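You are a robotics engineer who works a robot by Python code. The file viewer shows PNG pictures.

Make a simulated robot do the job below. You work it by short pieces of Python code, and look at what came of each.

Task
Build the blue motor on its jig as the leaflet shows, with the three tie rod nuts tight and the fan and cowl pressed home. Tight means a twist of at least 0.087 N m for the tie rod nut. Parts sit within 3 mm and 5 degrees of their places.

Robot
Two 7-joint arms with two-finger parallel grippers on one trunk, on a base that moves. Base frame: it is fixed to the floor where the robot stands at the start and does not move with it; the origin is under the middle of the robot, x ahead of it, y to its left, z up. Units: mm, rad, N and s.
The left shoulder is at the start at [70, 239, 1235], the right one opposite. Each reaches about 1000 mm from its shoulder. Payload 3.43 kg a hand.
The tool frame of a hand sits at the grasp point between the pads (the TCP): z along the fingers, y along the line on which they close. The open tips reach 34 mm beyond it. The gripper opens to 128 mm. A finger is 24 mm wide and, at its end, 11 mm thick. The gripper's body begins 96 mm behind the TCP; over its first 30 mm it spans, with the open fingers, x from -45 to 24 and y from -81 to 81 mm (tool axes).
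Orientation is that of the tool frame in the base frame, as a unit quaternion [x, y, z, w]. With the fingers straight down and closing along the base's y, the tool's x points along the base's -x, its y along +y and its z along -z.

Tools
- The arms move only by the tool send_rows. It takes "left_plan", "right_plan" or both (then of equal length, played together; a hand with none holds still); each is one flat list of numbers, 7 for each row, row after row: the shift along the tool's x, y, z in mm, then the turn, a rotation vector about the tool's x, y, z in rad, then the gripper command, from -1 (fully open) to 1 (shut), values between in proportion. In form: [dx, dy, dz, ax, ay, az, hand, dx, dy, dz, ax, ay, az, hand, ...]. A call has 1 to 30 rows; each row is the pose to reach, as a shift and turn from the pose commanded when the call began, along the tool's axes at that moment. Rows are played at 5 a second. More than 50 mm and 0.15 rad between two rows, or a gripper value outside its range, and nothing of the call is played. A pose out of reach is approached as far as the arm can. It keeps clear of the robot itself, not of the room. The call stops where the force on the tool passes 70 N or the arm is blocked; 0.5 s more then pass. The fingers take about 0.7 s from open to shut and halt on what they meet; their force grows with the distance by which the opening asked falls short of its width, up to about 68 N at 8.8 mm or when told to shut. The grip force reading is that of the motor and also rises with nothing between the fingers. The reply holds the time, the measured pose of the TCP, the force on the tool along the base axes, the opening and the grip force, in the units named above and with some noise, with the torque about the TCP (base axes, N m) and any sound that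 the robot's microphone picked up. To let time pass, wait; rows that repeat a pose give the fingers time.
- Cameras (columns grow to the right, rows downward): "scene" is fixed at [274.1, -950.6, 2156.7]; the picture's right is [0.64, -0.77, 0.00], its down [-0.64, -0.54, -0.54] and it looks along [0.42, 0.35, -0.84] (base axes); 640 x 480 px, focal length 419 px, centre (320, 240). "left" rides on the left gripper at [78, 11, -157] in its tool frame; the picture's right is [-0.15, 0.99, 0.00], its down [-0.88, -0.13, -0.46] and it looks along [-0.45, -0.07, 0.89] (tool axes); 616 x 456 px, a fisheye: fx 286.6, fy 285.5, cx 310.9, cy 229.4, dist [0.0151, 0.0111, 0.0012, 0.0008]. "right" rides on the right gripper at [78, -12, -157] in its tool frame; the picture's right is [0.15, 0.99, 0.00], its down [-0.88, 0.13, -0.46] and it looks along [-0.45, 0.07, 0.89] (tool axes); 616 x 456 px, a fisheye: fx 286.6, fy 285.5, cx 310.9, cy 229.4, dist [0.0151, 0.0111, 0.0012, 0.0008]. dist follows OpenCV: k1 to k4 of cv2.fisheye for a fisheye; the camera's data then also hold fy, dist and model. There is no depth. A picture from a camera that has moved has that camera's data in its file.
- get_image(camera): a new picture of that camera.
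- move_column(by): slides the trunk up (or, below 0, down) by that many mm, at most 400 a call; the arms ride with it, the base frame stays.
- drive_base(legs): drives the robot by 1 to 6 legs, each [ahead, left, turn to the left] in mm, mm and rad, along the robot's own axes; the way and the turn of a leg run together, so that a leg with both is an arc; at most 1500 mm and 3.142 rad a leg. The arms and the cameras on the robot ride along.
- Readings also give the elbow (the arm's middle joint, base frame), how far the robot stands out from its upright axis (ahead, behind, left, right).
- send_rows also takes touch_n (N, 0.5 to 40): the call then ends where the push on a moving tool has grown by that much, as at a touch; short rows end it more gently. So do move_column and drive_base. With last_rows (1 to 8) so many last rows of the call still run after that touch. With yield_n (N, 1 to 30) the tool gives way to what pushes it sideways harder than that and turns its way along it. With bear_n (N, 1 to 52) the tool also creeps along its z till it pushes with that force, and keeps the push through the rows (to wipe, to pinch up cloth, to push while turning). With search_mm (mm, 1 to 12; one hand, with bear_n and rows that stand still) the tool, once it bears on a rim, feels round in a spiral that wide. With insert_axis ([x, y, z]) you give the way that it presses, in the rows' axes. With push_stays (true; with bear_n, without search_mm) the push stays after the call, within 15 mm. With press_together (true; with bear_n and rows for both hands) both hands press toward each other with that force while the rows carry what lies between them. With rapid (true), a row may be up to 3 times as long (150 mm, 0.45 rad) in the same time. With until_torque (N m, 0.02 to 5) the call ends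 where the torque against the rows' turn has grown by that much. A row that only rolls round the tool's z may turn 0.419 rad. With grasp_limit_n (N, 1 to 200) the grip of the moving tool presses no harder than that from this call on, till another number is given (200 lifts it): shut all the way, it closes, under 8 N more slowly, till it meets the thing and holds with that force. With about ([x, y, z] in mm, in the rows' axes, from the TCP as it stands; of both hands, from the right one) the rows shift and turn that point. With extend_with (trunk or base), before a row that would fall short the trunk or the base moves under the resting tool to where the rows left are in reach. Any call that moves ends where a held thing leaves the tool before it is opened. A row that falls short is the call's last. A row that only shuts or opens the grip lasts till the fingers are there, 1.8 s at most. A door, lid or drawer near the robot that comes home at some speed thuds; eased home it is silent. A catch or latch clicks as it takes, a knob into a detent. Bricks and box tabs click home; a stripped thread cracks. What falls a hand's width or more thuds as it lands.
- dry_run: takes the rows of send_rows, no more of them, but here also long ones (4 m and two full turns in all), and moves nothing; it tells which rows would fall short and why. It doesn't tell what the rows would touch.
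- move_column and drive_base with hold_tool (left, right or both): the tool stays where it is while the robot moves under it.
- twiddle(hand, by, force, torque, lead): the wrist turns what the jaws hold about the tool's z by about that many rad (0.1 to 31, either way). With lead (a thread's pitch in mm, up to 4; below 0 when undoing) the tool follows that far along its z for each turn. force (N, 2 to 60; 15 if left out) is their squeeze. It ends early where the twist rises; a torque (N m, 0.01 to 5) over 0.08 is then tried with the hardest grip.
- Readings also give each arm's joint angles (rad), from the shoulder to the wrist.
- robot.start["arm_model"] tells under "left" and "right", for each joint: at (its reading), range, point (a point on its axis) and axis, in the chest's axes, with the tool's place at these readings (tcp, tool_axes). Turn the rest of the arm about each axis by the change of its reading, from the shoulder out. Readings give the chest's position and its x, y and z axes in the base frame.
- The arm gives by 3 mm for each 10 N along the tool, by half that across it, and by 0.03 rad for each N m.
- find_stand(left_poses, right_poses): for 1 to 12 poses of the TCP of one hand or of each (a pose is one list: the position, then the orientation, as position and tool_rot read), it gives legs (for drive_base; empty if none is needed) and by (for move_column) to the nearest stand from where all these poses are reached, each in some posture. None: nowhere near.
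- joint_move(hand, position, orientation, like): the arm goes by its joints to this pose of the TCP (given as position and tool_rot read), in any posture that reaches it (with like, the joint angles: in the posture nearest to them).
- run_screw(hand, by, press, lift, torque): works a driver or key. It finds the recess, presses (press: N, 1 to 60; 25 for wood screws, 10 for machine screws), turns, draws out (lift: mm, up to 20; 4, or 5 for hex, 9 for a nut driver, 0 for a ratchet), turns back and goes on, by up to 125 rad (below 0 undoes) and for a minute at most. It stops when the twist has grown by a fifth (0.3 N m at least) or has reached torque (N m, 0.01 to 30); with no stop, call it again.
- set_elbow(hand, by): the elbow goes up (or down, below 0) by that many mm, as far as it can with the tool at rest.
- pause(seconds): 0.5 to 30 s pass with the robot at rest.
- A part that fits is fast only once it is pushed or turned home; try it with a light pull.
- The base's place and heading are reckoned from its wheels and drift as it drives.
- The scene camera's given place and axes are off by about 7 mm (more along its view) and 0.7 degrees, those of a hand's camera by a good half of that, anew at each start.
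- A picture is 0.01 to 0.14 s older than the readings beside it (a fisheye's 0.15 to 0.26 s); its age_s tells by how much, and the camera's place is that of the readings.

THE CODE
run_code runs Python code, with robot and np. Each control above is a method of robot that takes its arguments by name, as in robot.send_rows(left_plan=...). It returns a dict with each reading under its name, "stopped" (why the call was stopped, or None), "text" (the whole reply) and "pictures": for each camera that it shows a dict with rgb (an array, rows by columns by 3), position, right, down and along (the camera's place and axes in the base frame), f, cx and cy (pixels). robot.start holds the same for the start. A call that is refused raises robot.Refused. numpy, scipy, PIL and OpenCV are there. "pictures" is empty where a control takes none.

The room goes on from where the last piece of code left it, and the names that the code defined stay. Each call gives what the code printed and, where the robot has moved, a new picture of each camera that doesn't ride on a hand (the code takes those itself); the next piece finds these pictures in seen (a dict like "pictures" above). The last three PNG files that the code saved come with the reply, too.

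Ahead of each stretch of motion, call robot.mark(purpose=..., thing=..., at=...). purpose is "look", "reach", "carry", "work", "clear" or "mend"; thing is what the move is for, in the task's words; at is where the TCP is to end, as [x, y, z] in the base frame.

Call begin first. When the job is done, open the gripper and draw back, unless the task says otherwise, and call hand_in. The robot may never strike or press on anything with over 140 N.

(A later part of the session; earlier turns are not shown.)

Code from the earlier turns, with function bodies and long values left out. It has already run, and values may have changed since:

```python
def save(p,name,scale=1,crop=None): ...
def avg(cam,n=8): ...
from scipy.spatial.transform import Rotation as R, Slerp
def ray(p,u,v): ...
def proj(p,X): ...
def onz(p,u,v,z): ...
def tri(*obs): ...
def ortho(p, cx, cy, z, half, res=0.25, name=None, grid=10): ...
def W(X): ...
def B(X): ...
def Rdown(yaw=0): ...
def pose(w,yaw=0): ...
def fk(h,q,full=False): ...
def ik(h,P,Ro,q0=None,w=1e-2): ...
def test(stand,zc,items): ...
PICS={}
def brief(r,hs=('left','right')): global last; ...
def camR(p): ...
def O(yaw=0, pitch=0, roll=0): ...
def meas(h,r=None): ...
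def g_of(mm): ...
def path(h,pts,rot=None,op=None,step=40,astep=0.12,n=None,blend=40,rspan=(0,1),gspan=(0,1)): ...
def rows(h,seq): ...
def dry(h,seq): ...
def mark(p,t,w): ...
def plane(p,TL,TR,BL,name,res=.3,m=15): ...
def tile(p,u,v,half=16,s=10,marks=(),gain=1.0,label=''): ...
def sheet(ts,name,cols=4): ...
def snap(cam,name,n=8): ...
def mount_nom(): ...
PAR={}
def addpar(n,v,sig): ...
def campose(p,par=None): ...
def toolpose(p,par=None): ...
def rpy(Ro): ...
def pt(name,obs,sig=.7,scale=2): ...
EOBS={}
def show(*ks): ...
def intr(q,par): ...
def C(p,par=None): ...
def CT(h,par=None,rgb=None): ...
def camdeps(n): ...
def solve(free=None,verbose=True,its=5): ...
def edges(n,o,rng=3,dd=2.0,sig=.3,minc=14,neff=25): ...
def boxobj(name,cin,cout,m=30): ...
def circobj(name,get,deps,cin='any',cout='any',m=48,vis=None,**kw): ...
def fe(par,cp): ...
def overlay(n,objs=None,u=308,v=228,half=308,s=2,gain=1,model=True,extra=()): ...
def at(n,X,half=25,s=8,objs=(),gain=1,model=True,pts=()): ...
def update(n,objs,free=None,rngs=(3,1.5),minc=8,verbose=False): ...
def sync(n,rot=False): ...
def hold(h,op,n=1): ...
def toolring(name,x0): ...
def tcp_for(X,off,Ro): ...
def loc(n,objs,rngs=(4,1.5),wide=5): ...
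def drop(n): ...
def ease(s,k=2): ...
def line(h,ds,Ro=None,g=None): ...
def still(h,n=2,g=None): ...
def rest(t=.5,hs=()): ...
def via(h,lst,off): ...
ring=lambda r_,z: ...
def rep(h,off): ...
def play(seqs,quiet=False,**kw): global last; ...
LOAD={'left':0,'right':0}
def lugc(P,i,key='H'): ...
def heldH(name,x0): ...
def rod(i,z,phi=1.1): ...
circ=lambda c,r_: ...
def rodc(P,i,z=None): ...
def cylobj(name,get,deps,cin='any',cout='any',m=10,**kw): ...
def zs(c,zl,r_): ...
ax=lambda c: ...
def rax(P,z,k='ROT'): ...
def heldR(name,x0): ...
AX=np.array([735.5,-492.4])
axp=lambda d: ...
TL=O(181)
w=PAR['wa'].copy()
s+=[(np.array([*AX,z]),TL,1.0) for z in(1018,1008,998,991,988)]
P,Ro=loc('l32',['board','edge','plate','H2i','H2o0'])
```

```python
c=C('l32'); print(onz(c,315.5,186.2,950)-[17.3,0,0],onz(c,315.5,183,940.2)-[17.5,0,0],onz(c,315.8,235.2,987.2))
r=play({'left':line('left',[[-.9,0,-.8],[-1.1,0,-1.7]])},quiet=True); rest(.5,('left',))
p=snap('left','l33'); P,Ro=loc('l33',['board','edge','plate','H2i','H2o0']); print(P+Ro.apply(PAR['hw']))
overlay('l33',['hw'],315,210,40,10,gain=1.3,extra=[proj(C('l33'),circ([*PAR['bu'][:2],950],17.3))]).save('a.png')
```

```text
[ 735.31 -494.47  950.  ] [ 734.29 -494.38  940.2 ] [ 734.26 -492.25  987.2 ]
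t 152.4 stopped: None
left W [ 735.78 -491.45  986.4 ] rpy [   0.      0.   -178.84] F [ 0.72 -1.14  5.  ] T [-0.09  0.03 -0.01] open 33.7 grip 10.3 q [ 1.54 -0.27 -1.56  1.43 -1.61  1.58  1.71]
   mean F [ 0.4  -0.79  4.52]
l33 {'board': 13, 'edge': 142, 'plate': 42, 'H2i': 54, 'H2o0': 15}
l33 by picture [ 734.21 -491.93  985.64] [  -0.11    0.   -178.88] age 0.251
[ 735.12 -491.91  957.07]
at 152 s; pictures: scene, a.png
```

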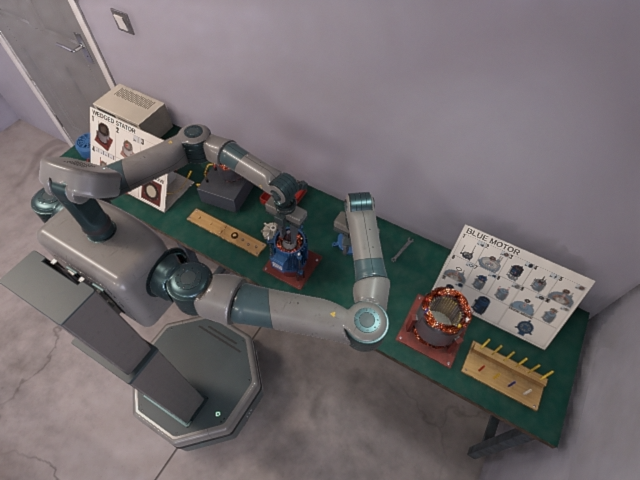

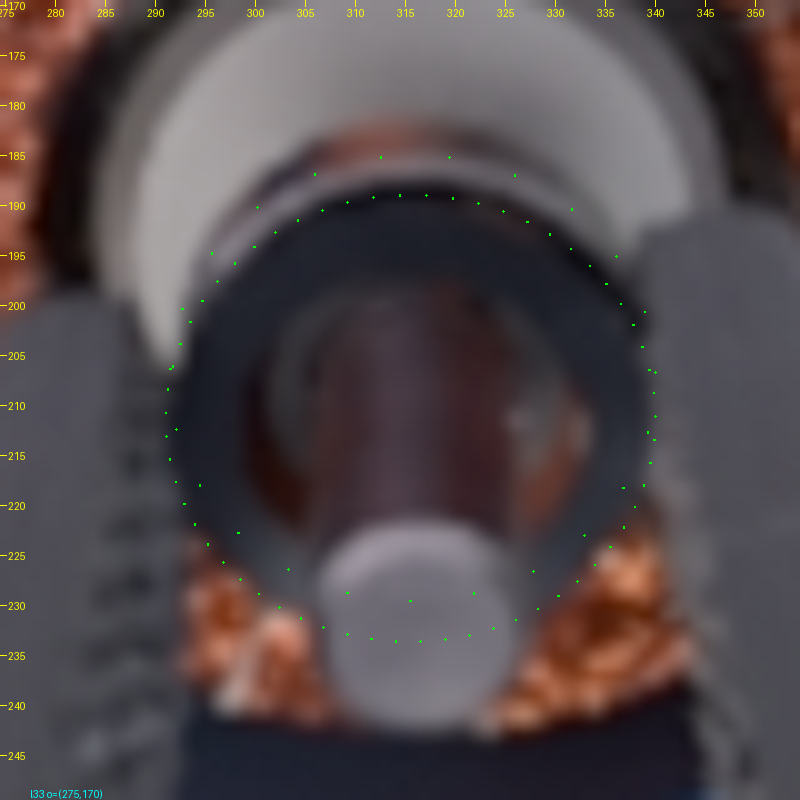

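```python
mark('clear','the wave washer',[735,-492,1040])
r=play({'left':still('left',1,g_of(44))+line('left',[[0,0,z] for z in(6,18,34,48,55,57)],g=g_of(44))},quiet=True); rest(.5,('left',))
p=snap('left','l34'); P,Ro=loc('l34',['board','edge','plate','H2i','H2o0']); snap('right','r20'); loc('r20',['edge','plate','H2i'])
addpar('w2',[*AX,953],[5,5,3]); circobj('w2',lambda P:[*P['w2'],16.9],['w2'],m=60,w=[1,1,1])
for n in('l34','r20'): update(n,['w2'],free=['w2'],rngs=(2,1.2))
show('w2')
sheet([at('l34',[*AX,950],40,10,['w2'],gain=1.3),at('r20',[*AX,950],40,10,['w2'],gain=1.3)],'a.png',2)
```

```text
t 155.4 stopped: None
left W [ 734.1  -492.99 1040.7 ] rpy [  -0.24   -0.09 -178.96] F [-0.67  0.22 -0.5 ] T [-0.02 -0.04  0.02] open 44.4 grip 0.0 q [ 1.61 -0.28 -1.49  1.42 -1.54  1.65  1.71]
   mean F [ 0.2  -0.32  0.04]
l34 {'board': 10, 'edge': 156, 'plate': 43, 'H2i': 62, 'H2o0': 16}
l34 by picture [ 733.44 -492.12 1040.79] [  -0.3    -0.15 -178.87] age 0.224
r20 {'edge': 148, 'plate': 22, 'H2i': 68}
r20 by picture [ 764.37 -723.72 1025.25] [-0.36  0.04  0.09] age 0.229
l34 {'w2': 44}
r20 {'w2': 41}
w2 [ 734.41 -491.91  951.54] +- [0.08 0.09 0.19]
at 155 s; pictures: scene, a.png
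```

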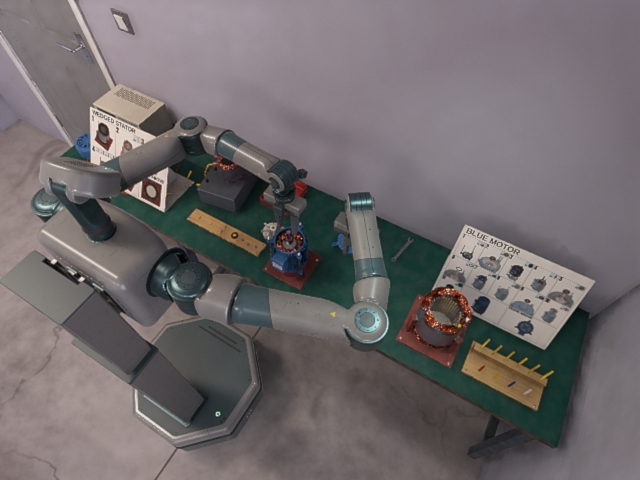

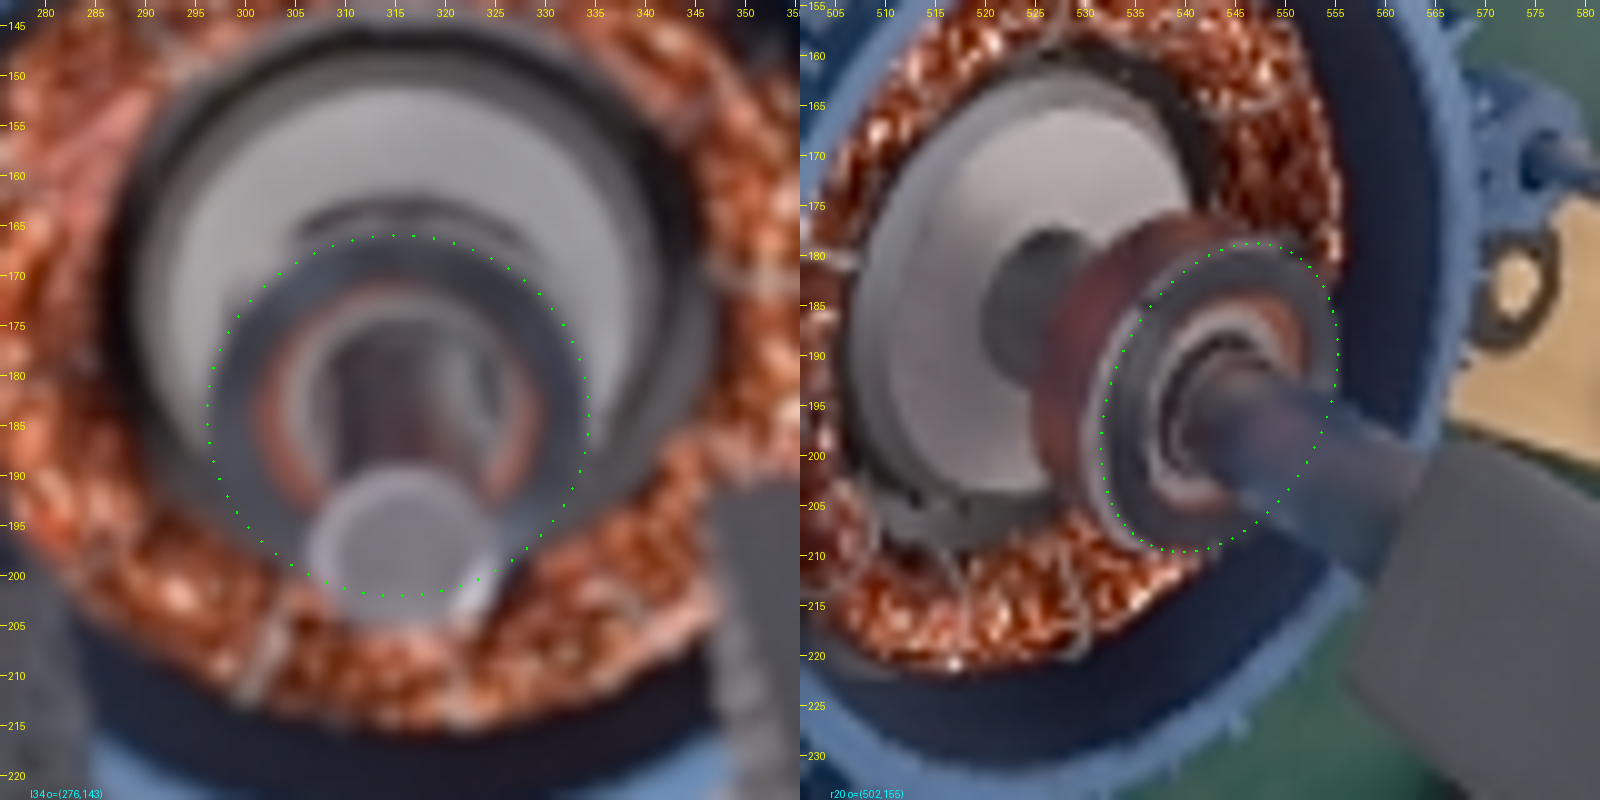

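```python
for k in [k for k in EOBS if k[1] in('w2','hw','bu','wai')]: EOBS.pop(k)
Ls=[tri((C('r14'),197.3,205.7),(C('r16'),306,240.5),(C('r4'),358,257.7),(C('l22'),440,18.7)),tri((C('r14'),253.8,202),(C('r1'),239.2,214),(C('l22'),365,35.3),(C('r12'),436.3,274.2)),tri((C('r14'),234.3,247.8),(C('r1'),220.3,262.3),(C('r4'),384.8,296.7))]
print(Ls); L=np.array([x[0] for x in Ls]); c=L.mean(0); print(c,np.linalg.norm((L-c)[:,:2],axis=1),np.degrees(np.arctan2(*(L-c).T[1::-1]))); print(PAR['shhole'])
addpar('S',[c[0],c[1],np.arctan2(*(L[0]-c)[1::-1]),c[2]],[5,5,.1,5])
addpar('SD',[776,54.5,786,23],[5,3,5,3])
circobj('So',lambda P:[*P['S'][:2],*P['SD'][:2]],['S','SD'],'blue','green',m=72,vis='far')
for i in range(3): circobj('Sh%d'%i,lambda P,i=i:lugc(P,i,'S')+[P['RL'][1]],['S','RL'],'any','blue',w=[1,1,1],dd=1.3,m=24)
for rng in(2.5,1.2):
    for n in('r14','r16','r4','l22','r1','r12','l23','l26','l1','r15','l25','l34'):
        for o in('So','Sh0','Sh1','Sh2'): edges(n,o,rng if o=='So' else 1.2,minc=8)
    solve(free=['S','SD'],verbose=rng<2,its=3)
show('S','SD'); print(np.degrees(PAR['S'][2]))
S=PAR['S']
sheet([at(n,[S[0],S[1],775],40,5,['So','Sh0','Sh1','Sh2'],gain=1.3,pts=[circ([S[0],S[1],786],23)]) for n in('r14','r4','r1','l1','l2','l3','l26','l22')],'a.png')
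```

```text
[(array([ 924.19, -710.82,  772.78]), array([0.43, 0.98, 0.78, 0.54])), (array([ 898.1 , -588.3 ,  772.95]), array([0.83, 1.09, 1.36, 0.71])), (array([1017.18, -625.93,  771.41]), array([0.8 , 0.48, 0.5 ]))]
[ 946.49 -641.68  772.38] [72.64 72.05 72.42] [-107.88  132.19   12.56]
[ 946.81 -641.56  786.36]
rms {'r14/So': (0.16, 30), 'r14/Sh1': (0.42, 22), 'r14/Sh2': (0.53, 13), 'r16/So': (0.18, 18), 'r16/Sh0': (0.47, 13), 'r16/Sh1': (0.17, 24), 'r4/So': (0.2, 33), 'r4/Sh1': (0.3, 24), 'r4/Sh2': (0.57, 8), 'l22/Sh2': (0.47, 21), 'r1/So': (0.41, 23), 'r1/Sh1': (0.5, 24), 'r1/Sh2': (0.54, 24), 'r12/So': (0.09, 11), 'l23/Sh2': (0.55, 17), 'l26/Sh2': (0.5, 19), 'l1/So': (0.37, 30), 'l1/Sh0': (0.45, 24), 'l1/Sh1': (0.35, 24), 'l1/Sh2': (0.26, 24), 'r15/So': (0.13, 30), 'r15/Sh0': (0.67, 9), 'r15/Sh1': (0.26, 24), 'r15/Sh2': (0.32, 14), 'l25/Sh0': (0.4, 18), 'l25/Sh2': (0.73, 20), 'l34/Sh0': (0.44, 17), 'l34/Sh2': (0.32, 12), 'l26/So': (0.34, 6)}
S [ 946.68 -641.74   -1.88  771.44] +- [0.07 0.05 0.   0.12]
SD [777.54  57.52 786.    23.  ] +- [0.24 0.12 5.   3.  ]
-107.78197513172104
at 155 s; pictures: a.png
```

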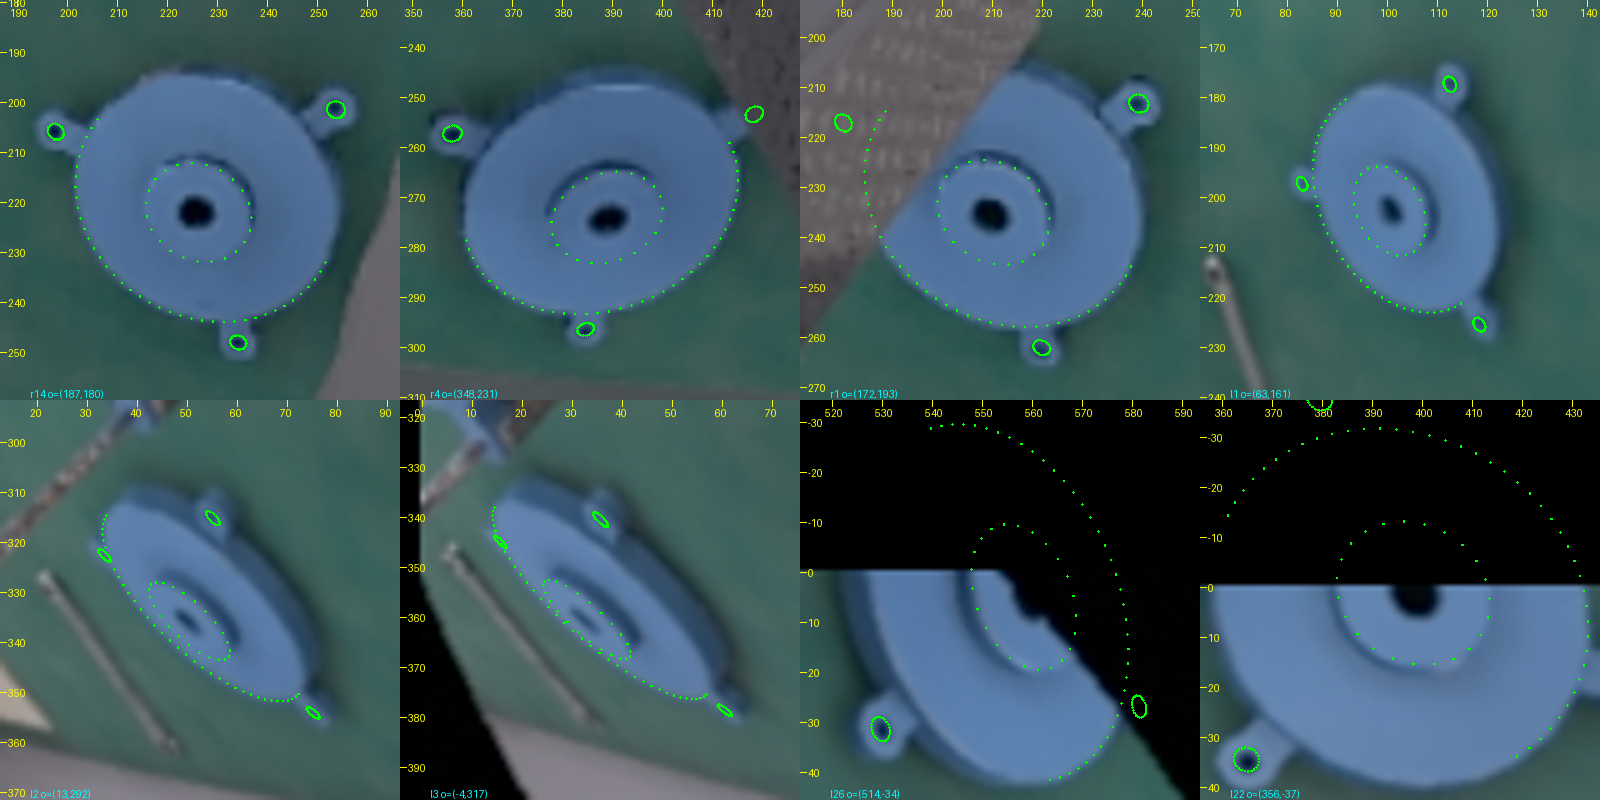

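```python
sync('l34'); sync('r20',rot=True); S=PAR['S'].copy(); yawS=np.degrees(S[2])+180
mark('reach','the upper end shield',[S[0],S[1],800])
sr=path('right',[[S[0]-15,S[1]-5,930],[S[0],S[1],828]],O(yawS),op=128,blend=80,rspan=(0,.9),step=38)
sl=path('left',[[733,-440,1045],[728,-255,1025]],TL,step=38,blend=50)
r=play({'left':sl,'right':sr}); rest(.6,('right',))
p=snap('right','r21'); snap('left','l35'); loc('l35',['board','edge','plate','seo','H2i'])
update('r21',['So','Sh0','Sh1','Sh2','plate'],free=['S','SD'],rngs=(4,2,1.2)); show('S','SD','n_r21'); P,Ro=toolpose('r21'); print(P,rpy(Ro))
overlay('r21',['So','Sh0','Sh1','Sh2','plate']).crop((0,160,1232,1072)).save('a.png')
```

```text
sync l34 [ 733.44 -492.12 1040.81] [  -0.3    -0.15 -178.87] shift [-0.96  0.28 -2.49] vs read [-0.66  0.87  0.11]
sync r20 [ 764.23 -723.75 1025.33] [-0.37  0.02  0.09] shift [-0.77  1.25  0.33] vs read [-0.89  0.79 -0.27]
t 158.8 stopped: None
left W [ 726.77 -255.12 1025.7 ] rpy [  -0.24   -0.09 -178.96] F [-0.49 -0.52 -1.  ] T [ 0.01 -0.    0.01] open 44.4 grip 0.0 q [ 1.57  0.27 -1.49  2.04 -1.53  1.65  1.78]
right W [ 947.63 -642.4   829.6 ] rpy [-0.01  0.16 72.35] F [ 0.72 -0.53 -1.  ] T [-0.01  0.01 -0.01] open 127.8 grip 0.0 q [ 1.32  0.82 -1.59  1.32  1.45 -1.32 -0.74]
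t 159.4 stopped: None
right W [ 947.69 -642.    829.5 ] rpy [-0.17  0.15 72.35] F [-0.71  0.02 -0.4 ] T [-0.    0.03  0.01] open 127.8 grip 0.1 q [ 1.32  0.82 -1.59  1.32  1.45 -1.32 -0.74]
   mean F [0.2  0.12 0.03]
l35 {'board': 48, 'edge': 130, 'plate': 16, 'seo': 27, 'H2i': 66}
l35 by picture [ 728.04 -254.8  1025.08] [  -0.21   -0.16 -178.84] age 0.242
r21 {'So': 37, 'Sh0': 24, 'Sh1': 10, 'Sh2': 17, 'plate': 9}
S [ 946.57 -641.69   -1.88  771.78] +- [0.06 0.05 0.   0.1 ]
SD [777.25  57.72 786.    23.  ] +- [0.18 0.08 5.   3.  ]
n_r21 [-0.12 -0.56  1.67  0.28  1.86  1.65] +- [0.17 0.22 0.14 0.92 0.61 0.73]
[ 948.8  -642.4   828.29] [-0.12  0.26 72.17]
at 159 s; pictures: scene, a.png
```

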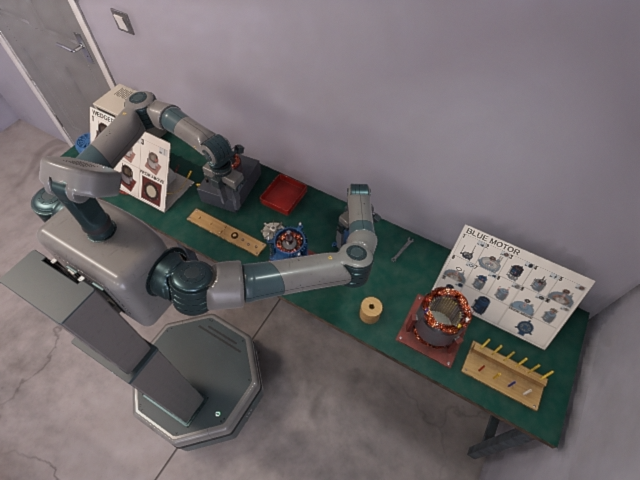

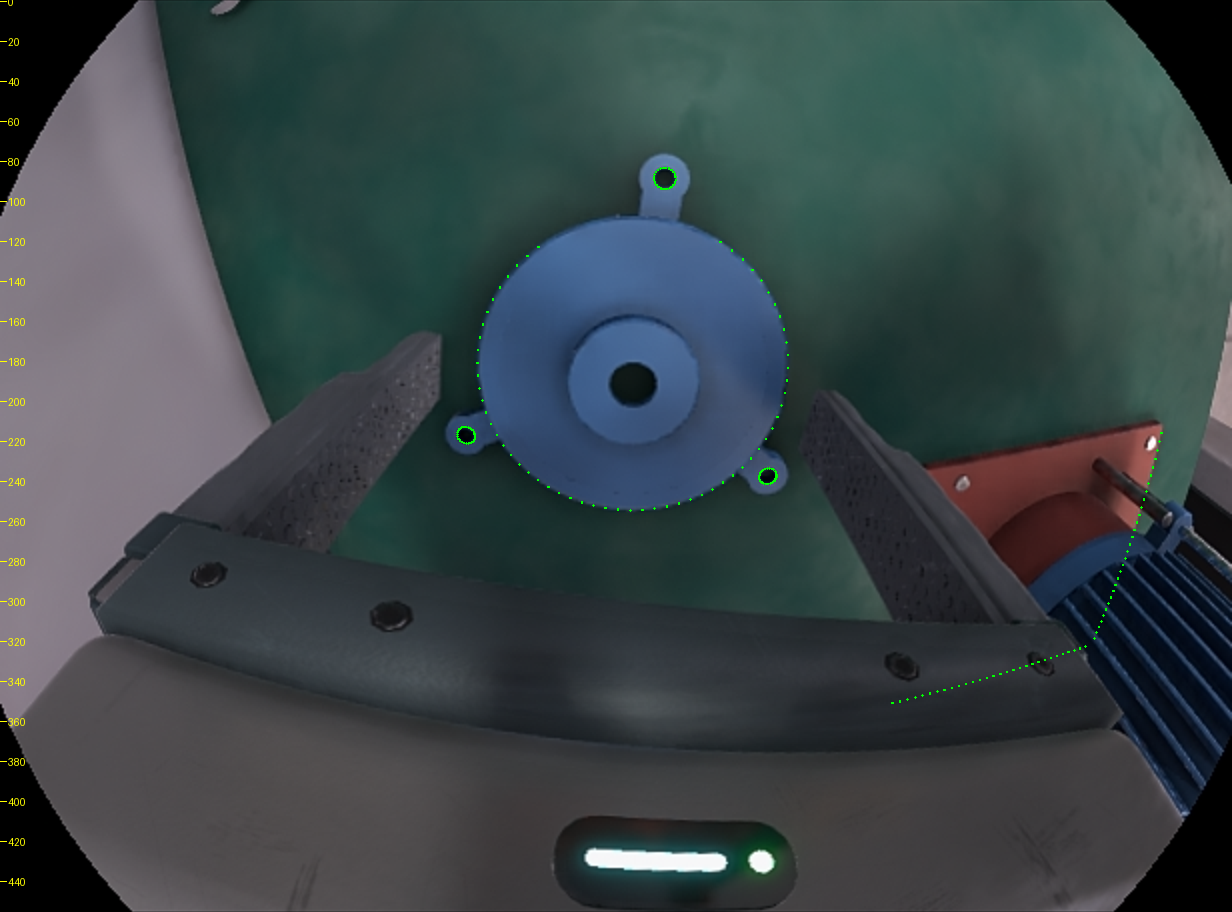

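```python
sync('r21'); S=PAR['S'].copy(); yawS=np.degrees(S[2])+180
s=ease(path('right',[[S[0],S[1],799.5]],O(yawS),n=3),1); s+=[(s[-1][0],s[-1][1],1.0)]
r=play({'right':s},grasp_limit_n=200)
p=snap('right','r22')
def heldS(name,x0):
    addpar(name,x0,[10,10,1.0,.1,.1,.2]); ob=[]
    loc_=lambda P,v:list(P[name][:3]+R.from_rotvec(P[name][3:]).apply(v))
    for i in range(3):
        a=i*2*np.pi/3
        circobj(name+'h%d'%i,lambda P,a=a:loc_(P,[P['RL'][0]*np.cos(a),-P['RL'][0]*np.sin(a),0])+[P['RL'][1],*P[name][3:5]],[name,'RL'],w=[1,1,1],dd=1.5,m=24,tool=True); ob.append(name+'h%d'%i)
    circobj(name+'o',lambda P:loc_(P,[0,0,P['S'][3]-P['SD'][0]])+[P['SD'][1],*P[name][3:5]],[name],'blue','green',m=72,vis='far',tool=True); ob.append(name+'o')
    return ob
oS=heldS('hS',[0,0,meas('right')[0][2]-1-771.8,0,0,0]); update('r22',oS,free=['hS'],rngs=(3,2,1.2)); print(PAR['hS'][:3],np.degrees(PAR['hS'][3:]))
if 112<last['right_opening']<118:
    TS=O(61.1)
    mark('carry','the upper end shield',[*AX,974])
    s=path('right',[[S[0],S[1],850],[880,-600,1050],[AX[0],AX[1],1055],[AX[0],AX[1],1036]],TS,blend=[30,90,14],step=36)
    s+=[(np.array([*AX,z]),TS,1.0) for z in(1029,1021,1015,1013)]
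    r=play({'right':s}); rest(.6,('right',))
    p=snap('right','r23'); P,Ro=loc('r23',['board','edge','plate']); snap('left','l36'); loc('l36',['board','edge','plate','seo'])
    print('centre',P+Ro.apply(PAR['hS'][:3]))
    overlay('r23',oS+['board','edge','plate'],extra=[proj(C('r23'),circ(rodc(PAR,2,956),3))]).crop((0,160,1232,1072)).save('a.png')
    at('l36',[*AX,945],80,6,gain=1.3).save('b.png')
```

```text
sync r21 [ 948.8  -642.4   828.29] [-0.12  0.26 72.17] shift [ 2.11 -0.66  0.29] vs read [ 1.1  -0.4  -1.21]
t 161.7 stopped: None
right W [ 943.71 -642.75  799.8 ] rpy [-0.16 -0.01 72.42] F [ 0.05  0.3  -0.5 ] T [-0.02 -0.05  0.07] open 115.3 grip 68.2 q [ 1.27  0.81 -1.59  1.3   1.43 -1.28 -0.74]
r22 {'hSh0': 23, 'hSh1': 12, 'hSh2': 12, 'hSo': 33}
[-0.1   0.27 27.22] [-0.09  0.09 -0.19]
t 166.6 stopped: None
right W [ 733.82 -492.84 1012.9 ] rpy [ 0.12 -0.23 61.  ] F [-0.22 -0.67 -2.5 ] T [ 0.    0.01 -0.02] open 115.3 grip 68.1 q [ 1.57  0.95 -1.5   2.27  1.61 -1.62  0.26]
t 167.2 stopped: None
right W [ 733.72 -492.83 1012.7 ] rpy [ 0.12 -0.23 61.  ] F [ 0.76  0.89 -2.9 ] T [-0.02 -0.01 -0.01] open 115.3 grip 68.2 q [ 1.57  0.95 -1.5   2.27  1.61 -1.62  0.26]
   mean F [ 0.04 -0.02 -2.7 ]
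r23 {'board': 13, 'edge': 43, 'plate': 51}
r23 by picture [ 734.15 -493.45 1013.47] [ 0.05 -0.09 61.01] age 0.228
l36 {'board': 48, 'edge': 116, 'plate': 15, 'seo': 27}
l36 by picture [ 728.01 -254.7  1024.96] [  -0.19   -0.16 -178.82] age 0.224
centre [ 733.97 -493.19  986.25]
at 167 s; pictures: scene, a.png, b.png
```

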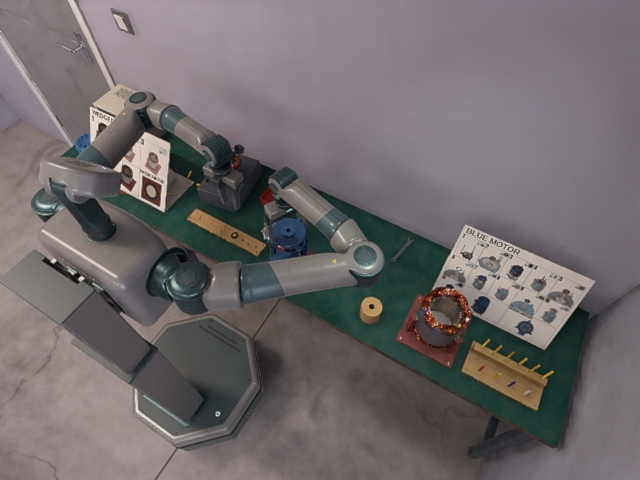

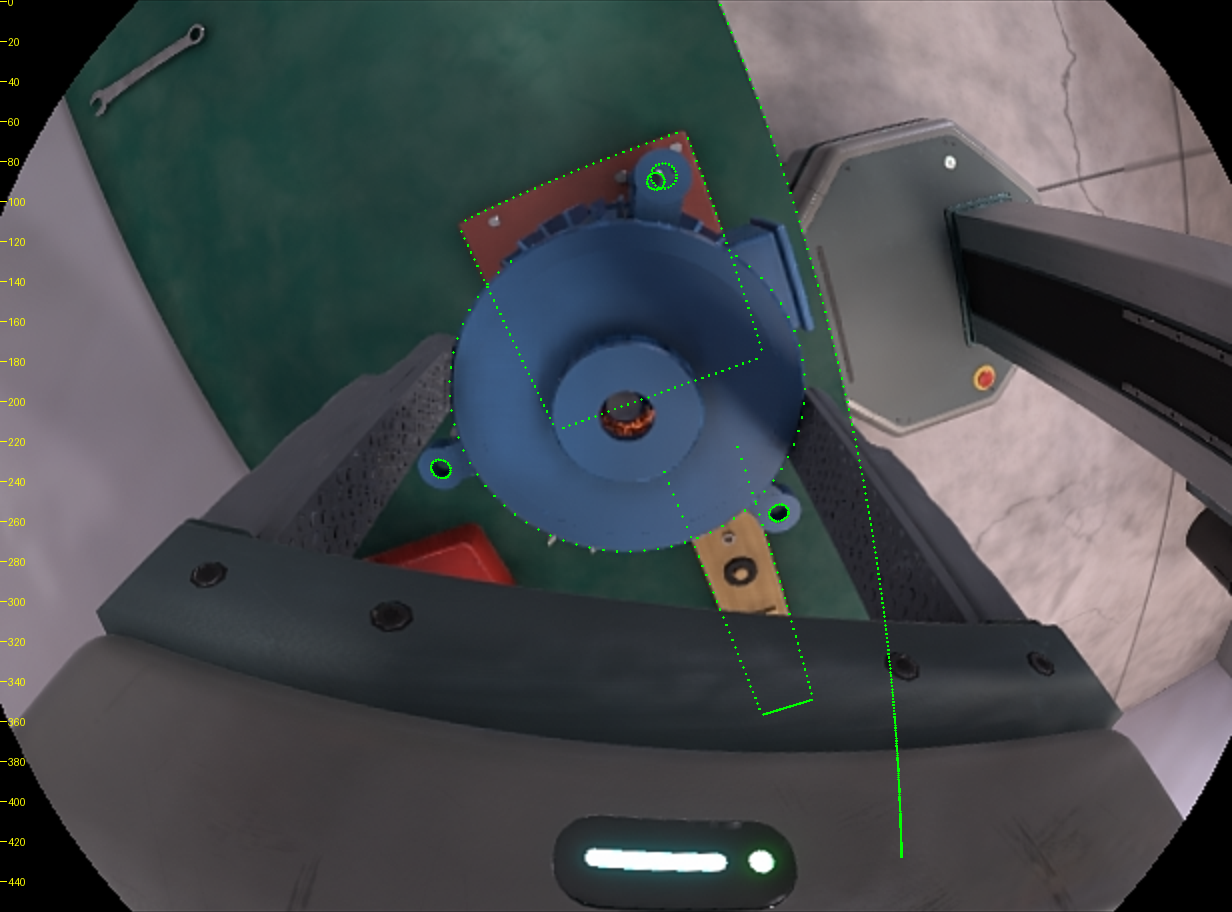

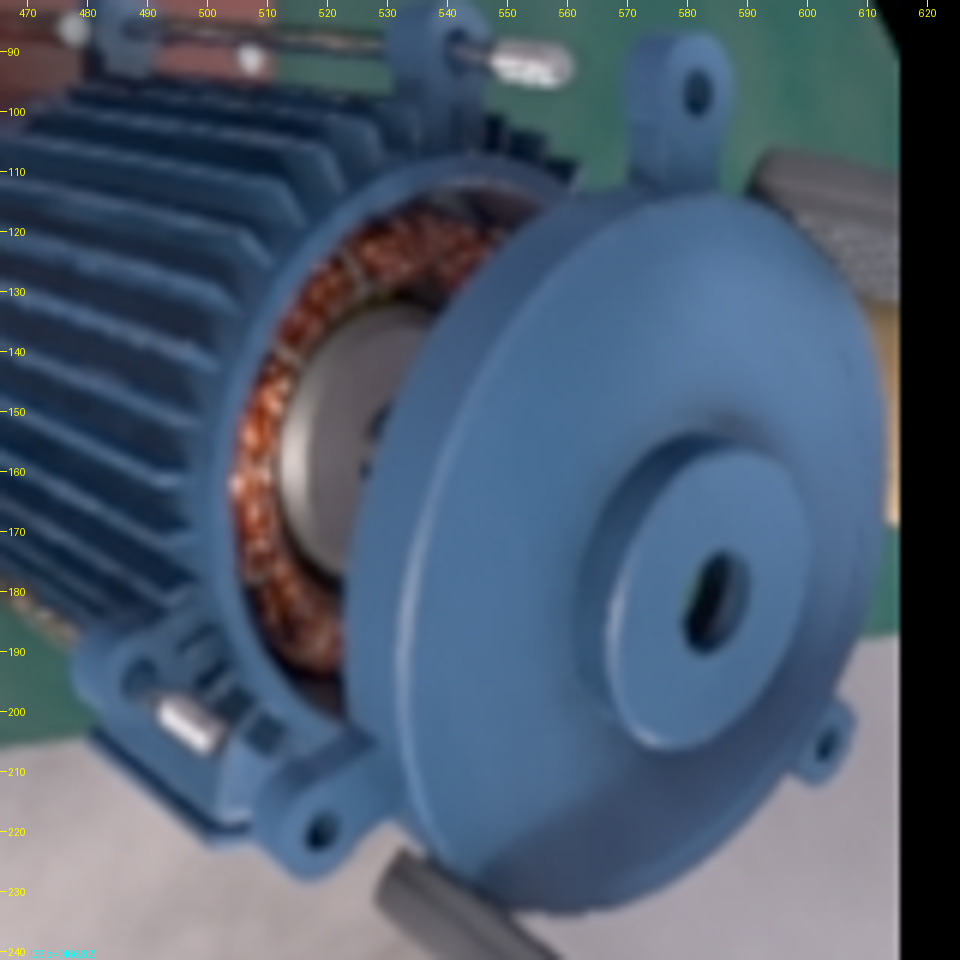

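```python
LOAD['right']=2.7
addpar('S2',[734,-493.2,np.radians(1.2),986],[5,5,.05,5])
for i in range(3): circobj('S2h%d'%i,lambda P,i=i:lugc(P,i,'S2')+[P['RL'][1]],['S2'],'any','blue',w=[1,1,1],dd=1.3,m=24)
circobj('S2o',lambda P:[*P['S2'][:2],P['S2'][3]+P['SD'][0]-P['S'][3],P['SD'][1]],['S2'],'blue','notblue',m=72,vis='far')
update('l36',['S2h0','S2h1','S2h2','S2o','rt0'],free=['S2'],rngs=(2.5,1.2)); show('S2'); print(np.degrees(PAR['S2'][2]),np.degrees(PAR['rods'][1]),PAR['J'],PAR['H2'])
sheet([overlay('r23',oS,331,88,20,20,gain=1.3,extra=[proj(C('r23'),circ(rodc(PAR,2,956),3))]),tile(PICS['r23'],313,205,20,20,[proj(C('r23'),circ([735,-492.3,986.5],7.3))],1.3)],'a.png',2)
```

```text
l36 {'S2h0': 24, 'S2h1': 18, 'S2h2': 24, 'S2o': 29, 'rt0': 20}
S2 [ 733.85 -494.26    0.02  984.57] +- [0.12 0.32 0.   0.36]
1.3172271604216248 1.1511377927913544 [ 735.26 -492.04] [ 735.73 -492.66    0.01  931.37]
at 167 s; pictures: a.png
```

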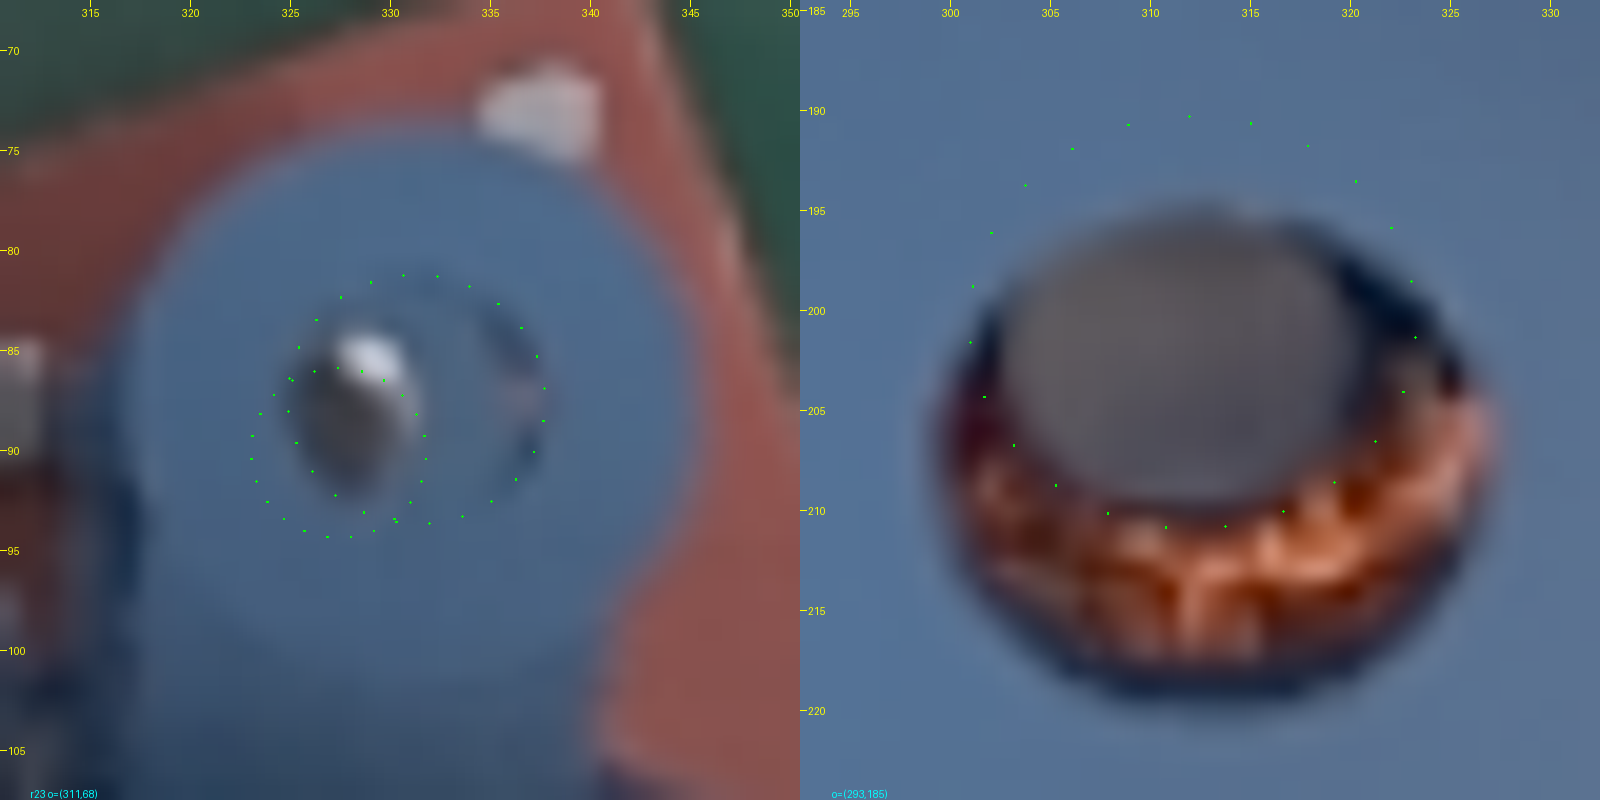

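```python
for k in [k for k in EOBS if k[1].startswith('S2')]: EOBS.pop(k)
s=line('right',[[1.35,.9,-z] for z in [1,3,5,7,10,13,16,18,20,22,24,26,28,30,32,34,36,38,40,42,44]],O(61.0))
r=play({'right':s},touch_n=6,quiet=True); rep('right',PAR['hS'][:3])
snap('right','r24'); snap('left','l37'); loc('l37',['board','edge','plate','seo'])
sheet([at('l37',[*AX,945],66,6,gain=1.3),tile(PICS['r24'],313,170,100,4,gain=1.3)],'a.png',2)
```

```text
>> ["stopped in row 13 (right hand): the force on the tool changed by as much as was asked; the commanded pose now lies on the row's line, as far along as the tool got"]
pt [ 735.35 -492.16  963.08] cmd [ 735.25 -492.08  963.08] rpy [-0.25  0.04 60.84] F [-0.98 -2.78 -3.2 ] T [-0.1   0.01 -0.04] open 115.3 stopped in row 13 (right hand): the force on the tool changed by as much as was asked; the commanded pose now lies on the row's line, as far along as the tool got []
l37 {'board': 49, 'edge': 130, 'plate': 15, 'seo': 27}
l37 by picture [ 728.21 -254.95 1024.69] [  -0.2    -0.16 -178.83] age 0.25
at 170 s; pictures: scene, a.png
```

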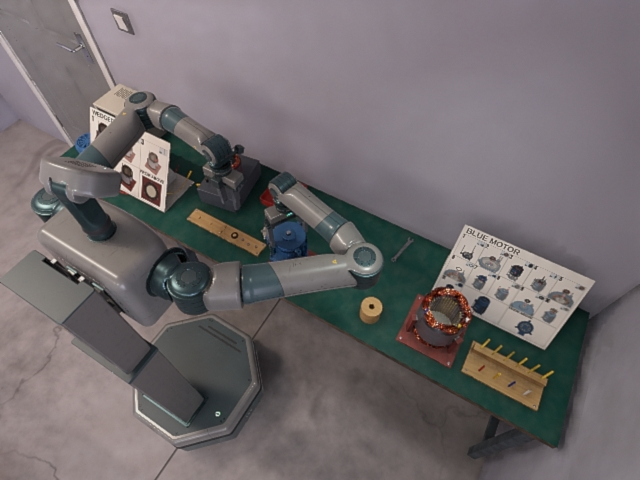

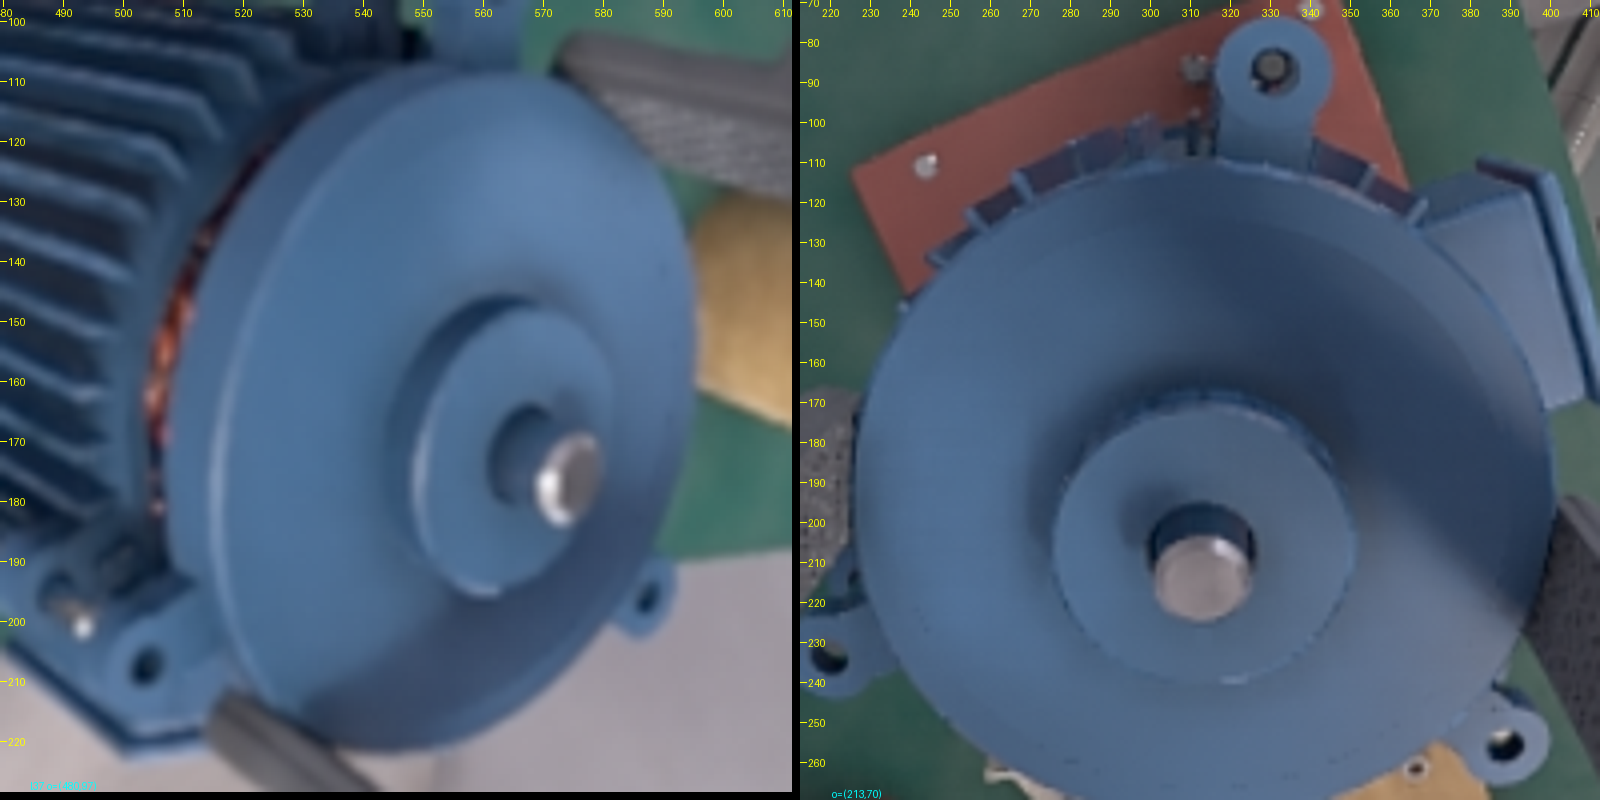

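```python
s=line('right',[[-.4,-.9,-z] for z in [0,1,2.5,4,6,8,10,12,14,16,18,20,22]],O(61.0))
r=play({'right':s},touch_n=10,quiet=True); rep('right',PAR['hS'][:3])
```

```text
pt [ 735.79 -492.33  945.58] cmd [ 734.85 -492.98  941.08] rpy [-0.29 -0.21 60.84] F [ 2.08 -3.9   5.1 ] T [ 0.18  0.08 -0.06] open 115.3  []
at 173 s; pictures: scene
```

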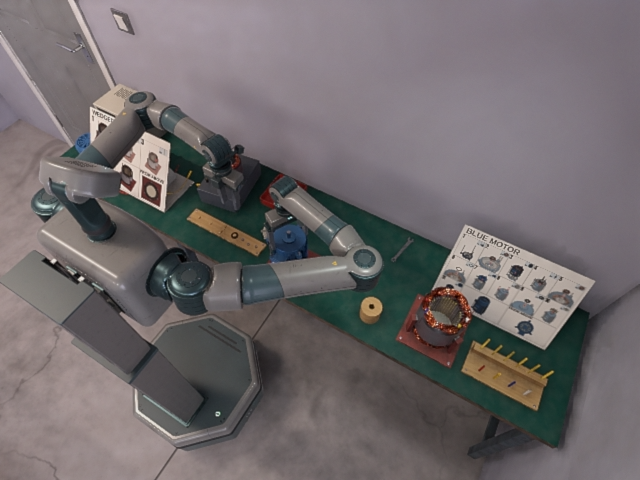

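```python
mark('work','the upper end shield',[735.8,-492.5,972.8])
r=play({'right':line('right',[[.4,-.7,-2.5],[.4,-.7,-4.5],[.4,-.7,-4.7]])},quiet=True); rep('right',PAR['hS'][:3])
snap('right','r25'); snap('left','l38',12); loc('l38',['board','edge','plate','seo'])
sheet([at('l38',[*AX,925],80,5,gain=1.3),tile(PICS['r25'],313,170,100,4,gain=1.3)],'a.png',2)
sheet([at('l35',[726,v_,772],16,12,gain=1.3) for v_ in(-268,-297,-330)]+[at('l30',[726,v_,772],16,12,gain=1.3) for v_ in(-268,-297,-330)]+[at('l13',[726,v_,772],16,12,gain=1.3) for v_ in(-268,-297,-330)],'b.png',3)
```

```text
pt [ 735.59 -493.17  945.08] cmd [ 735.25 -493.68  936.38] rpy [-0.36 -0.31 60.74] F [ 2.6   0.98 12.7 ] T [ 0.36  0.41 -0.17] open 115.4  []
l38 {'board': 47, 'edge': 133, 'plate': 15, 'seo': 27}
l38 by picture [ 727.57 -254.68 1025.29] [  -0.21   -0.19 -178.85] age 0.241
at 174 s; pictures: scene, a.png, b.png
```

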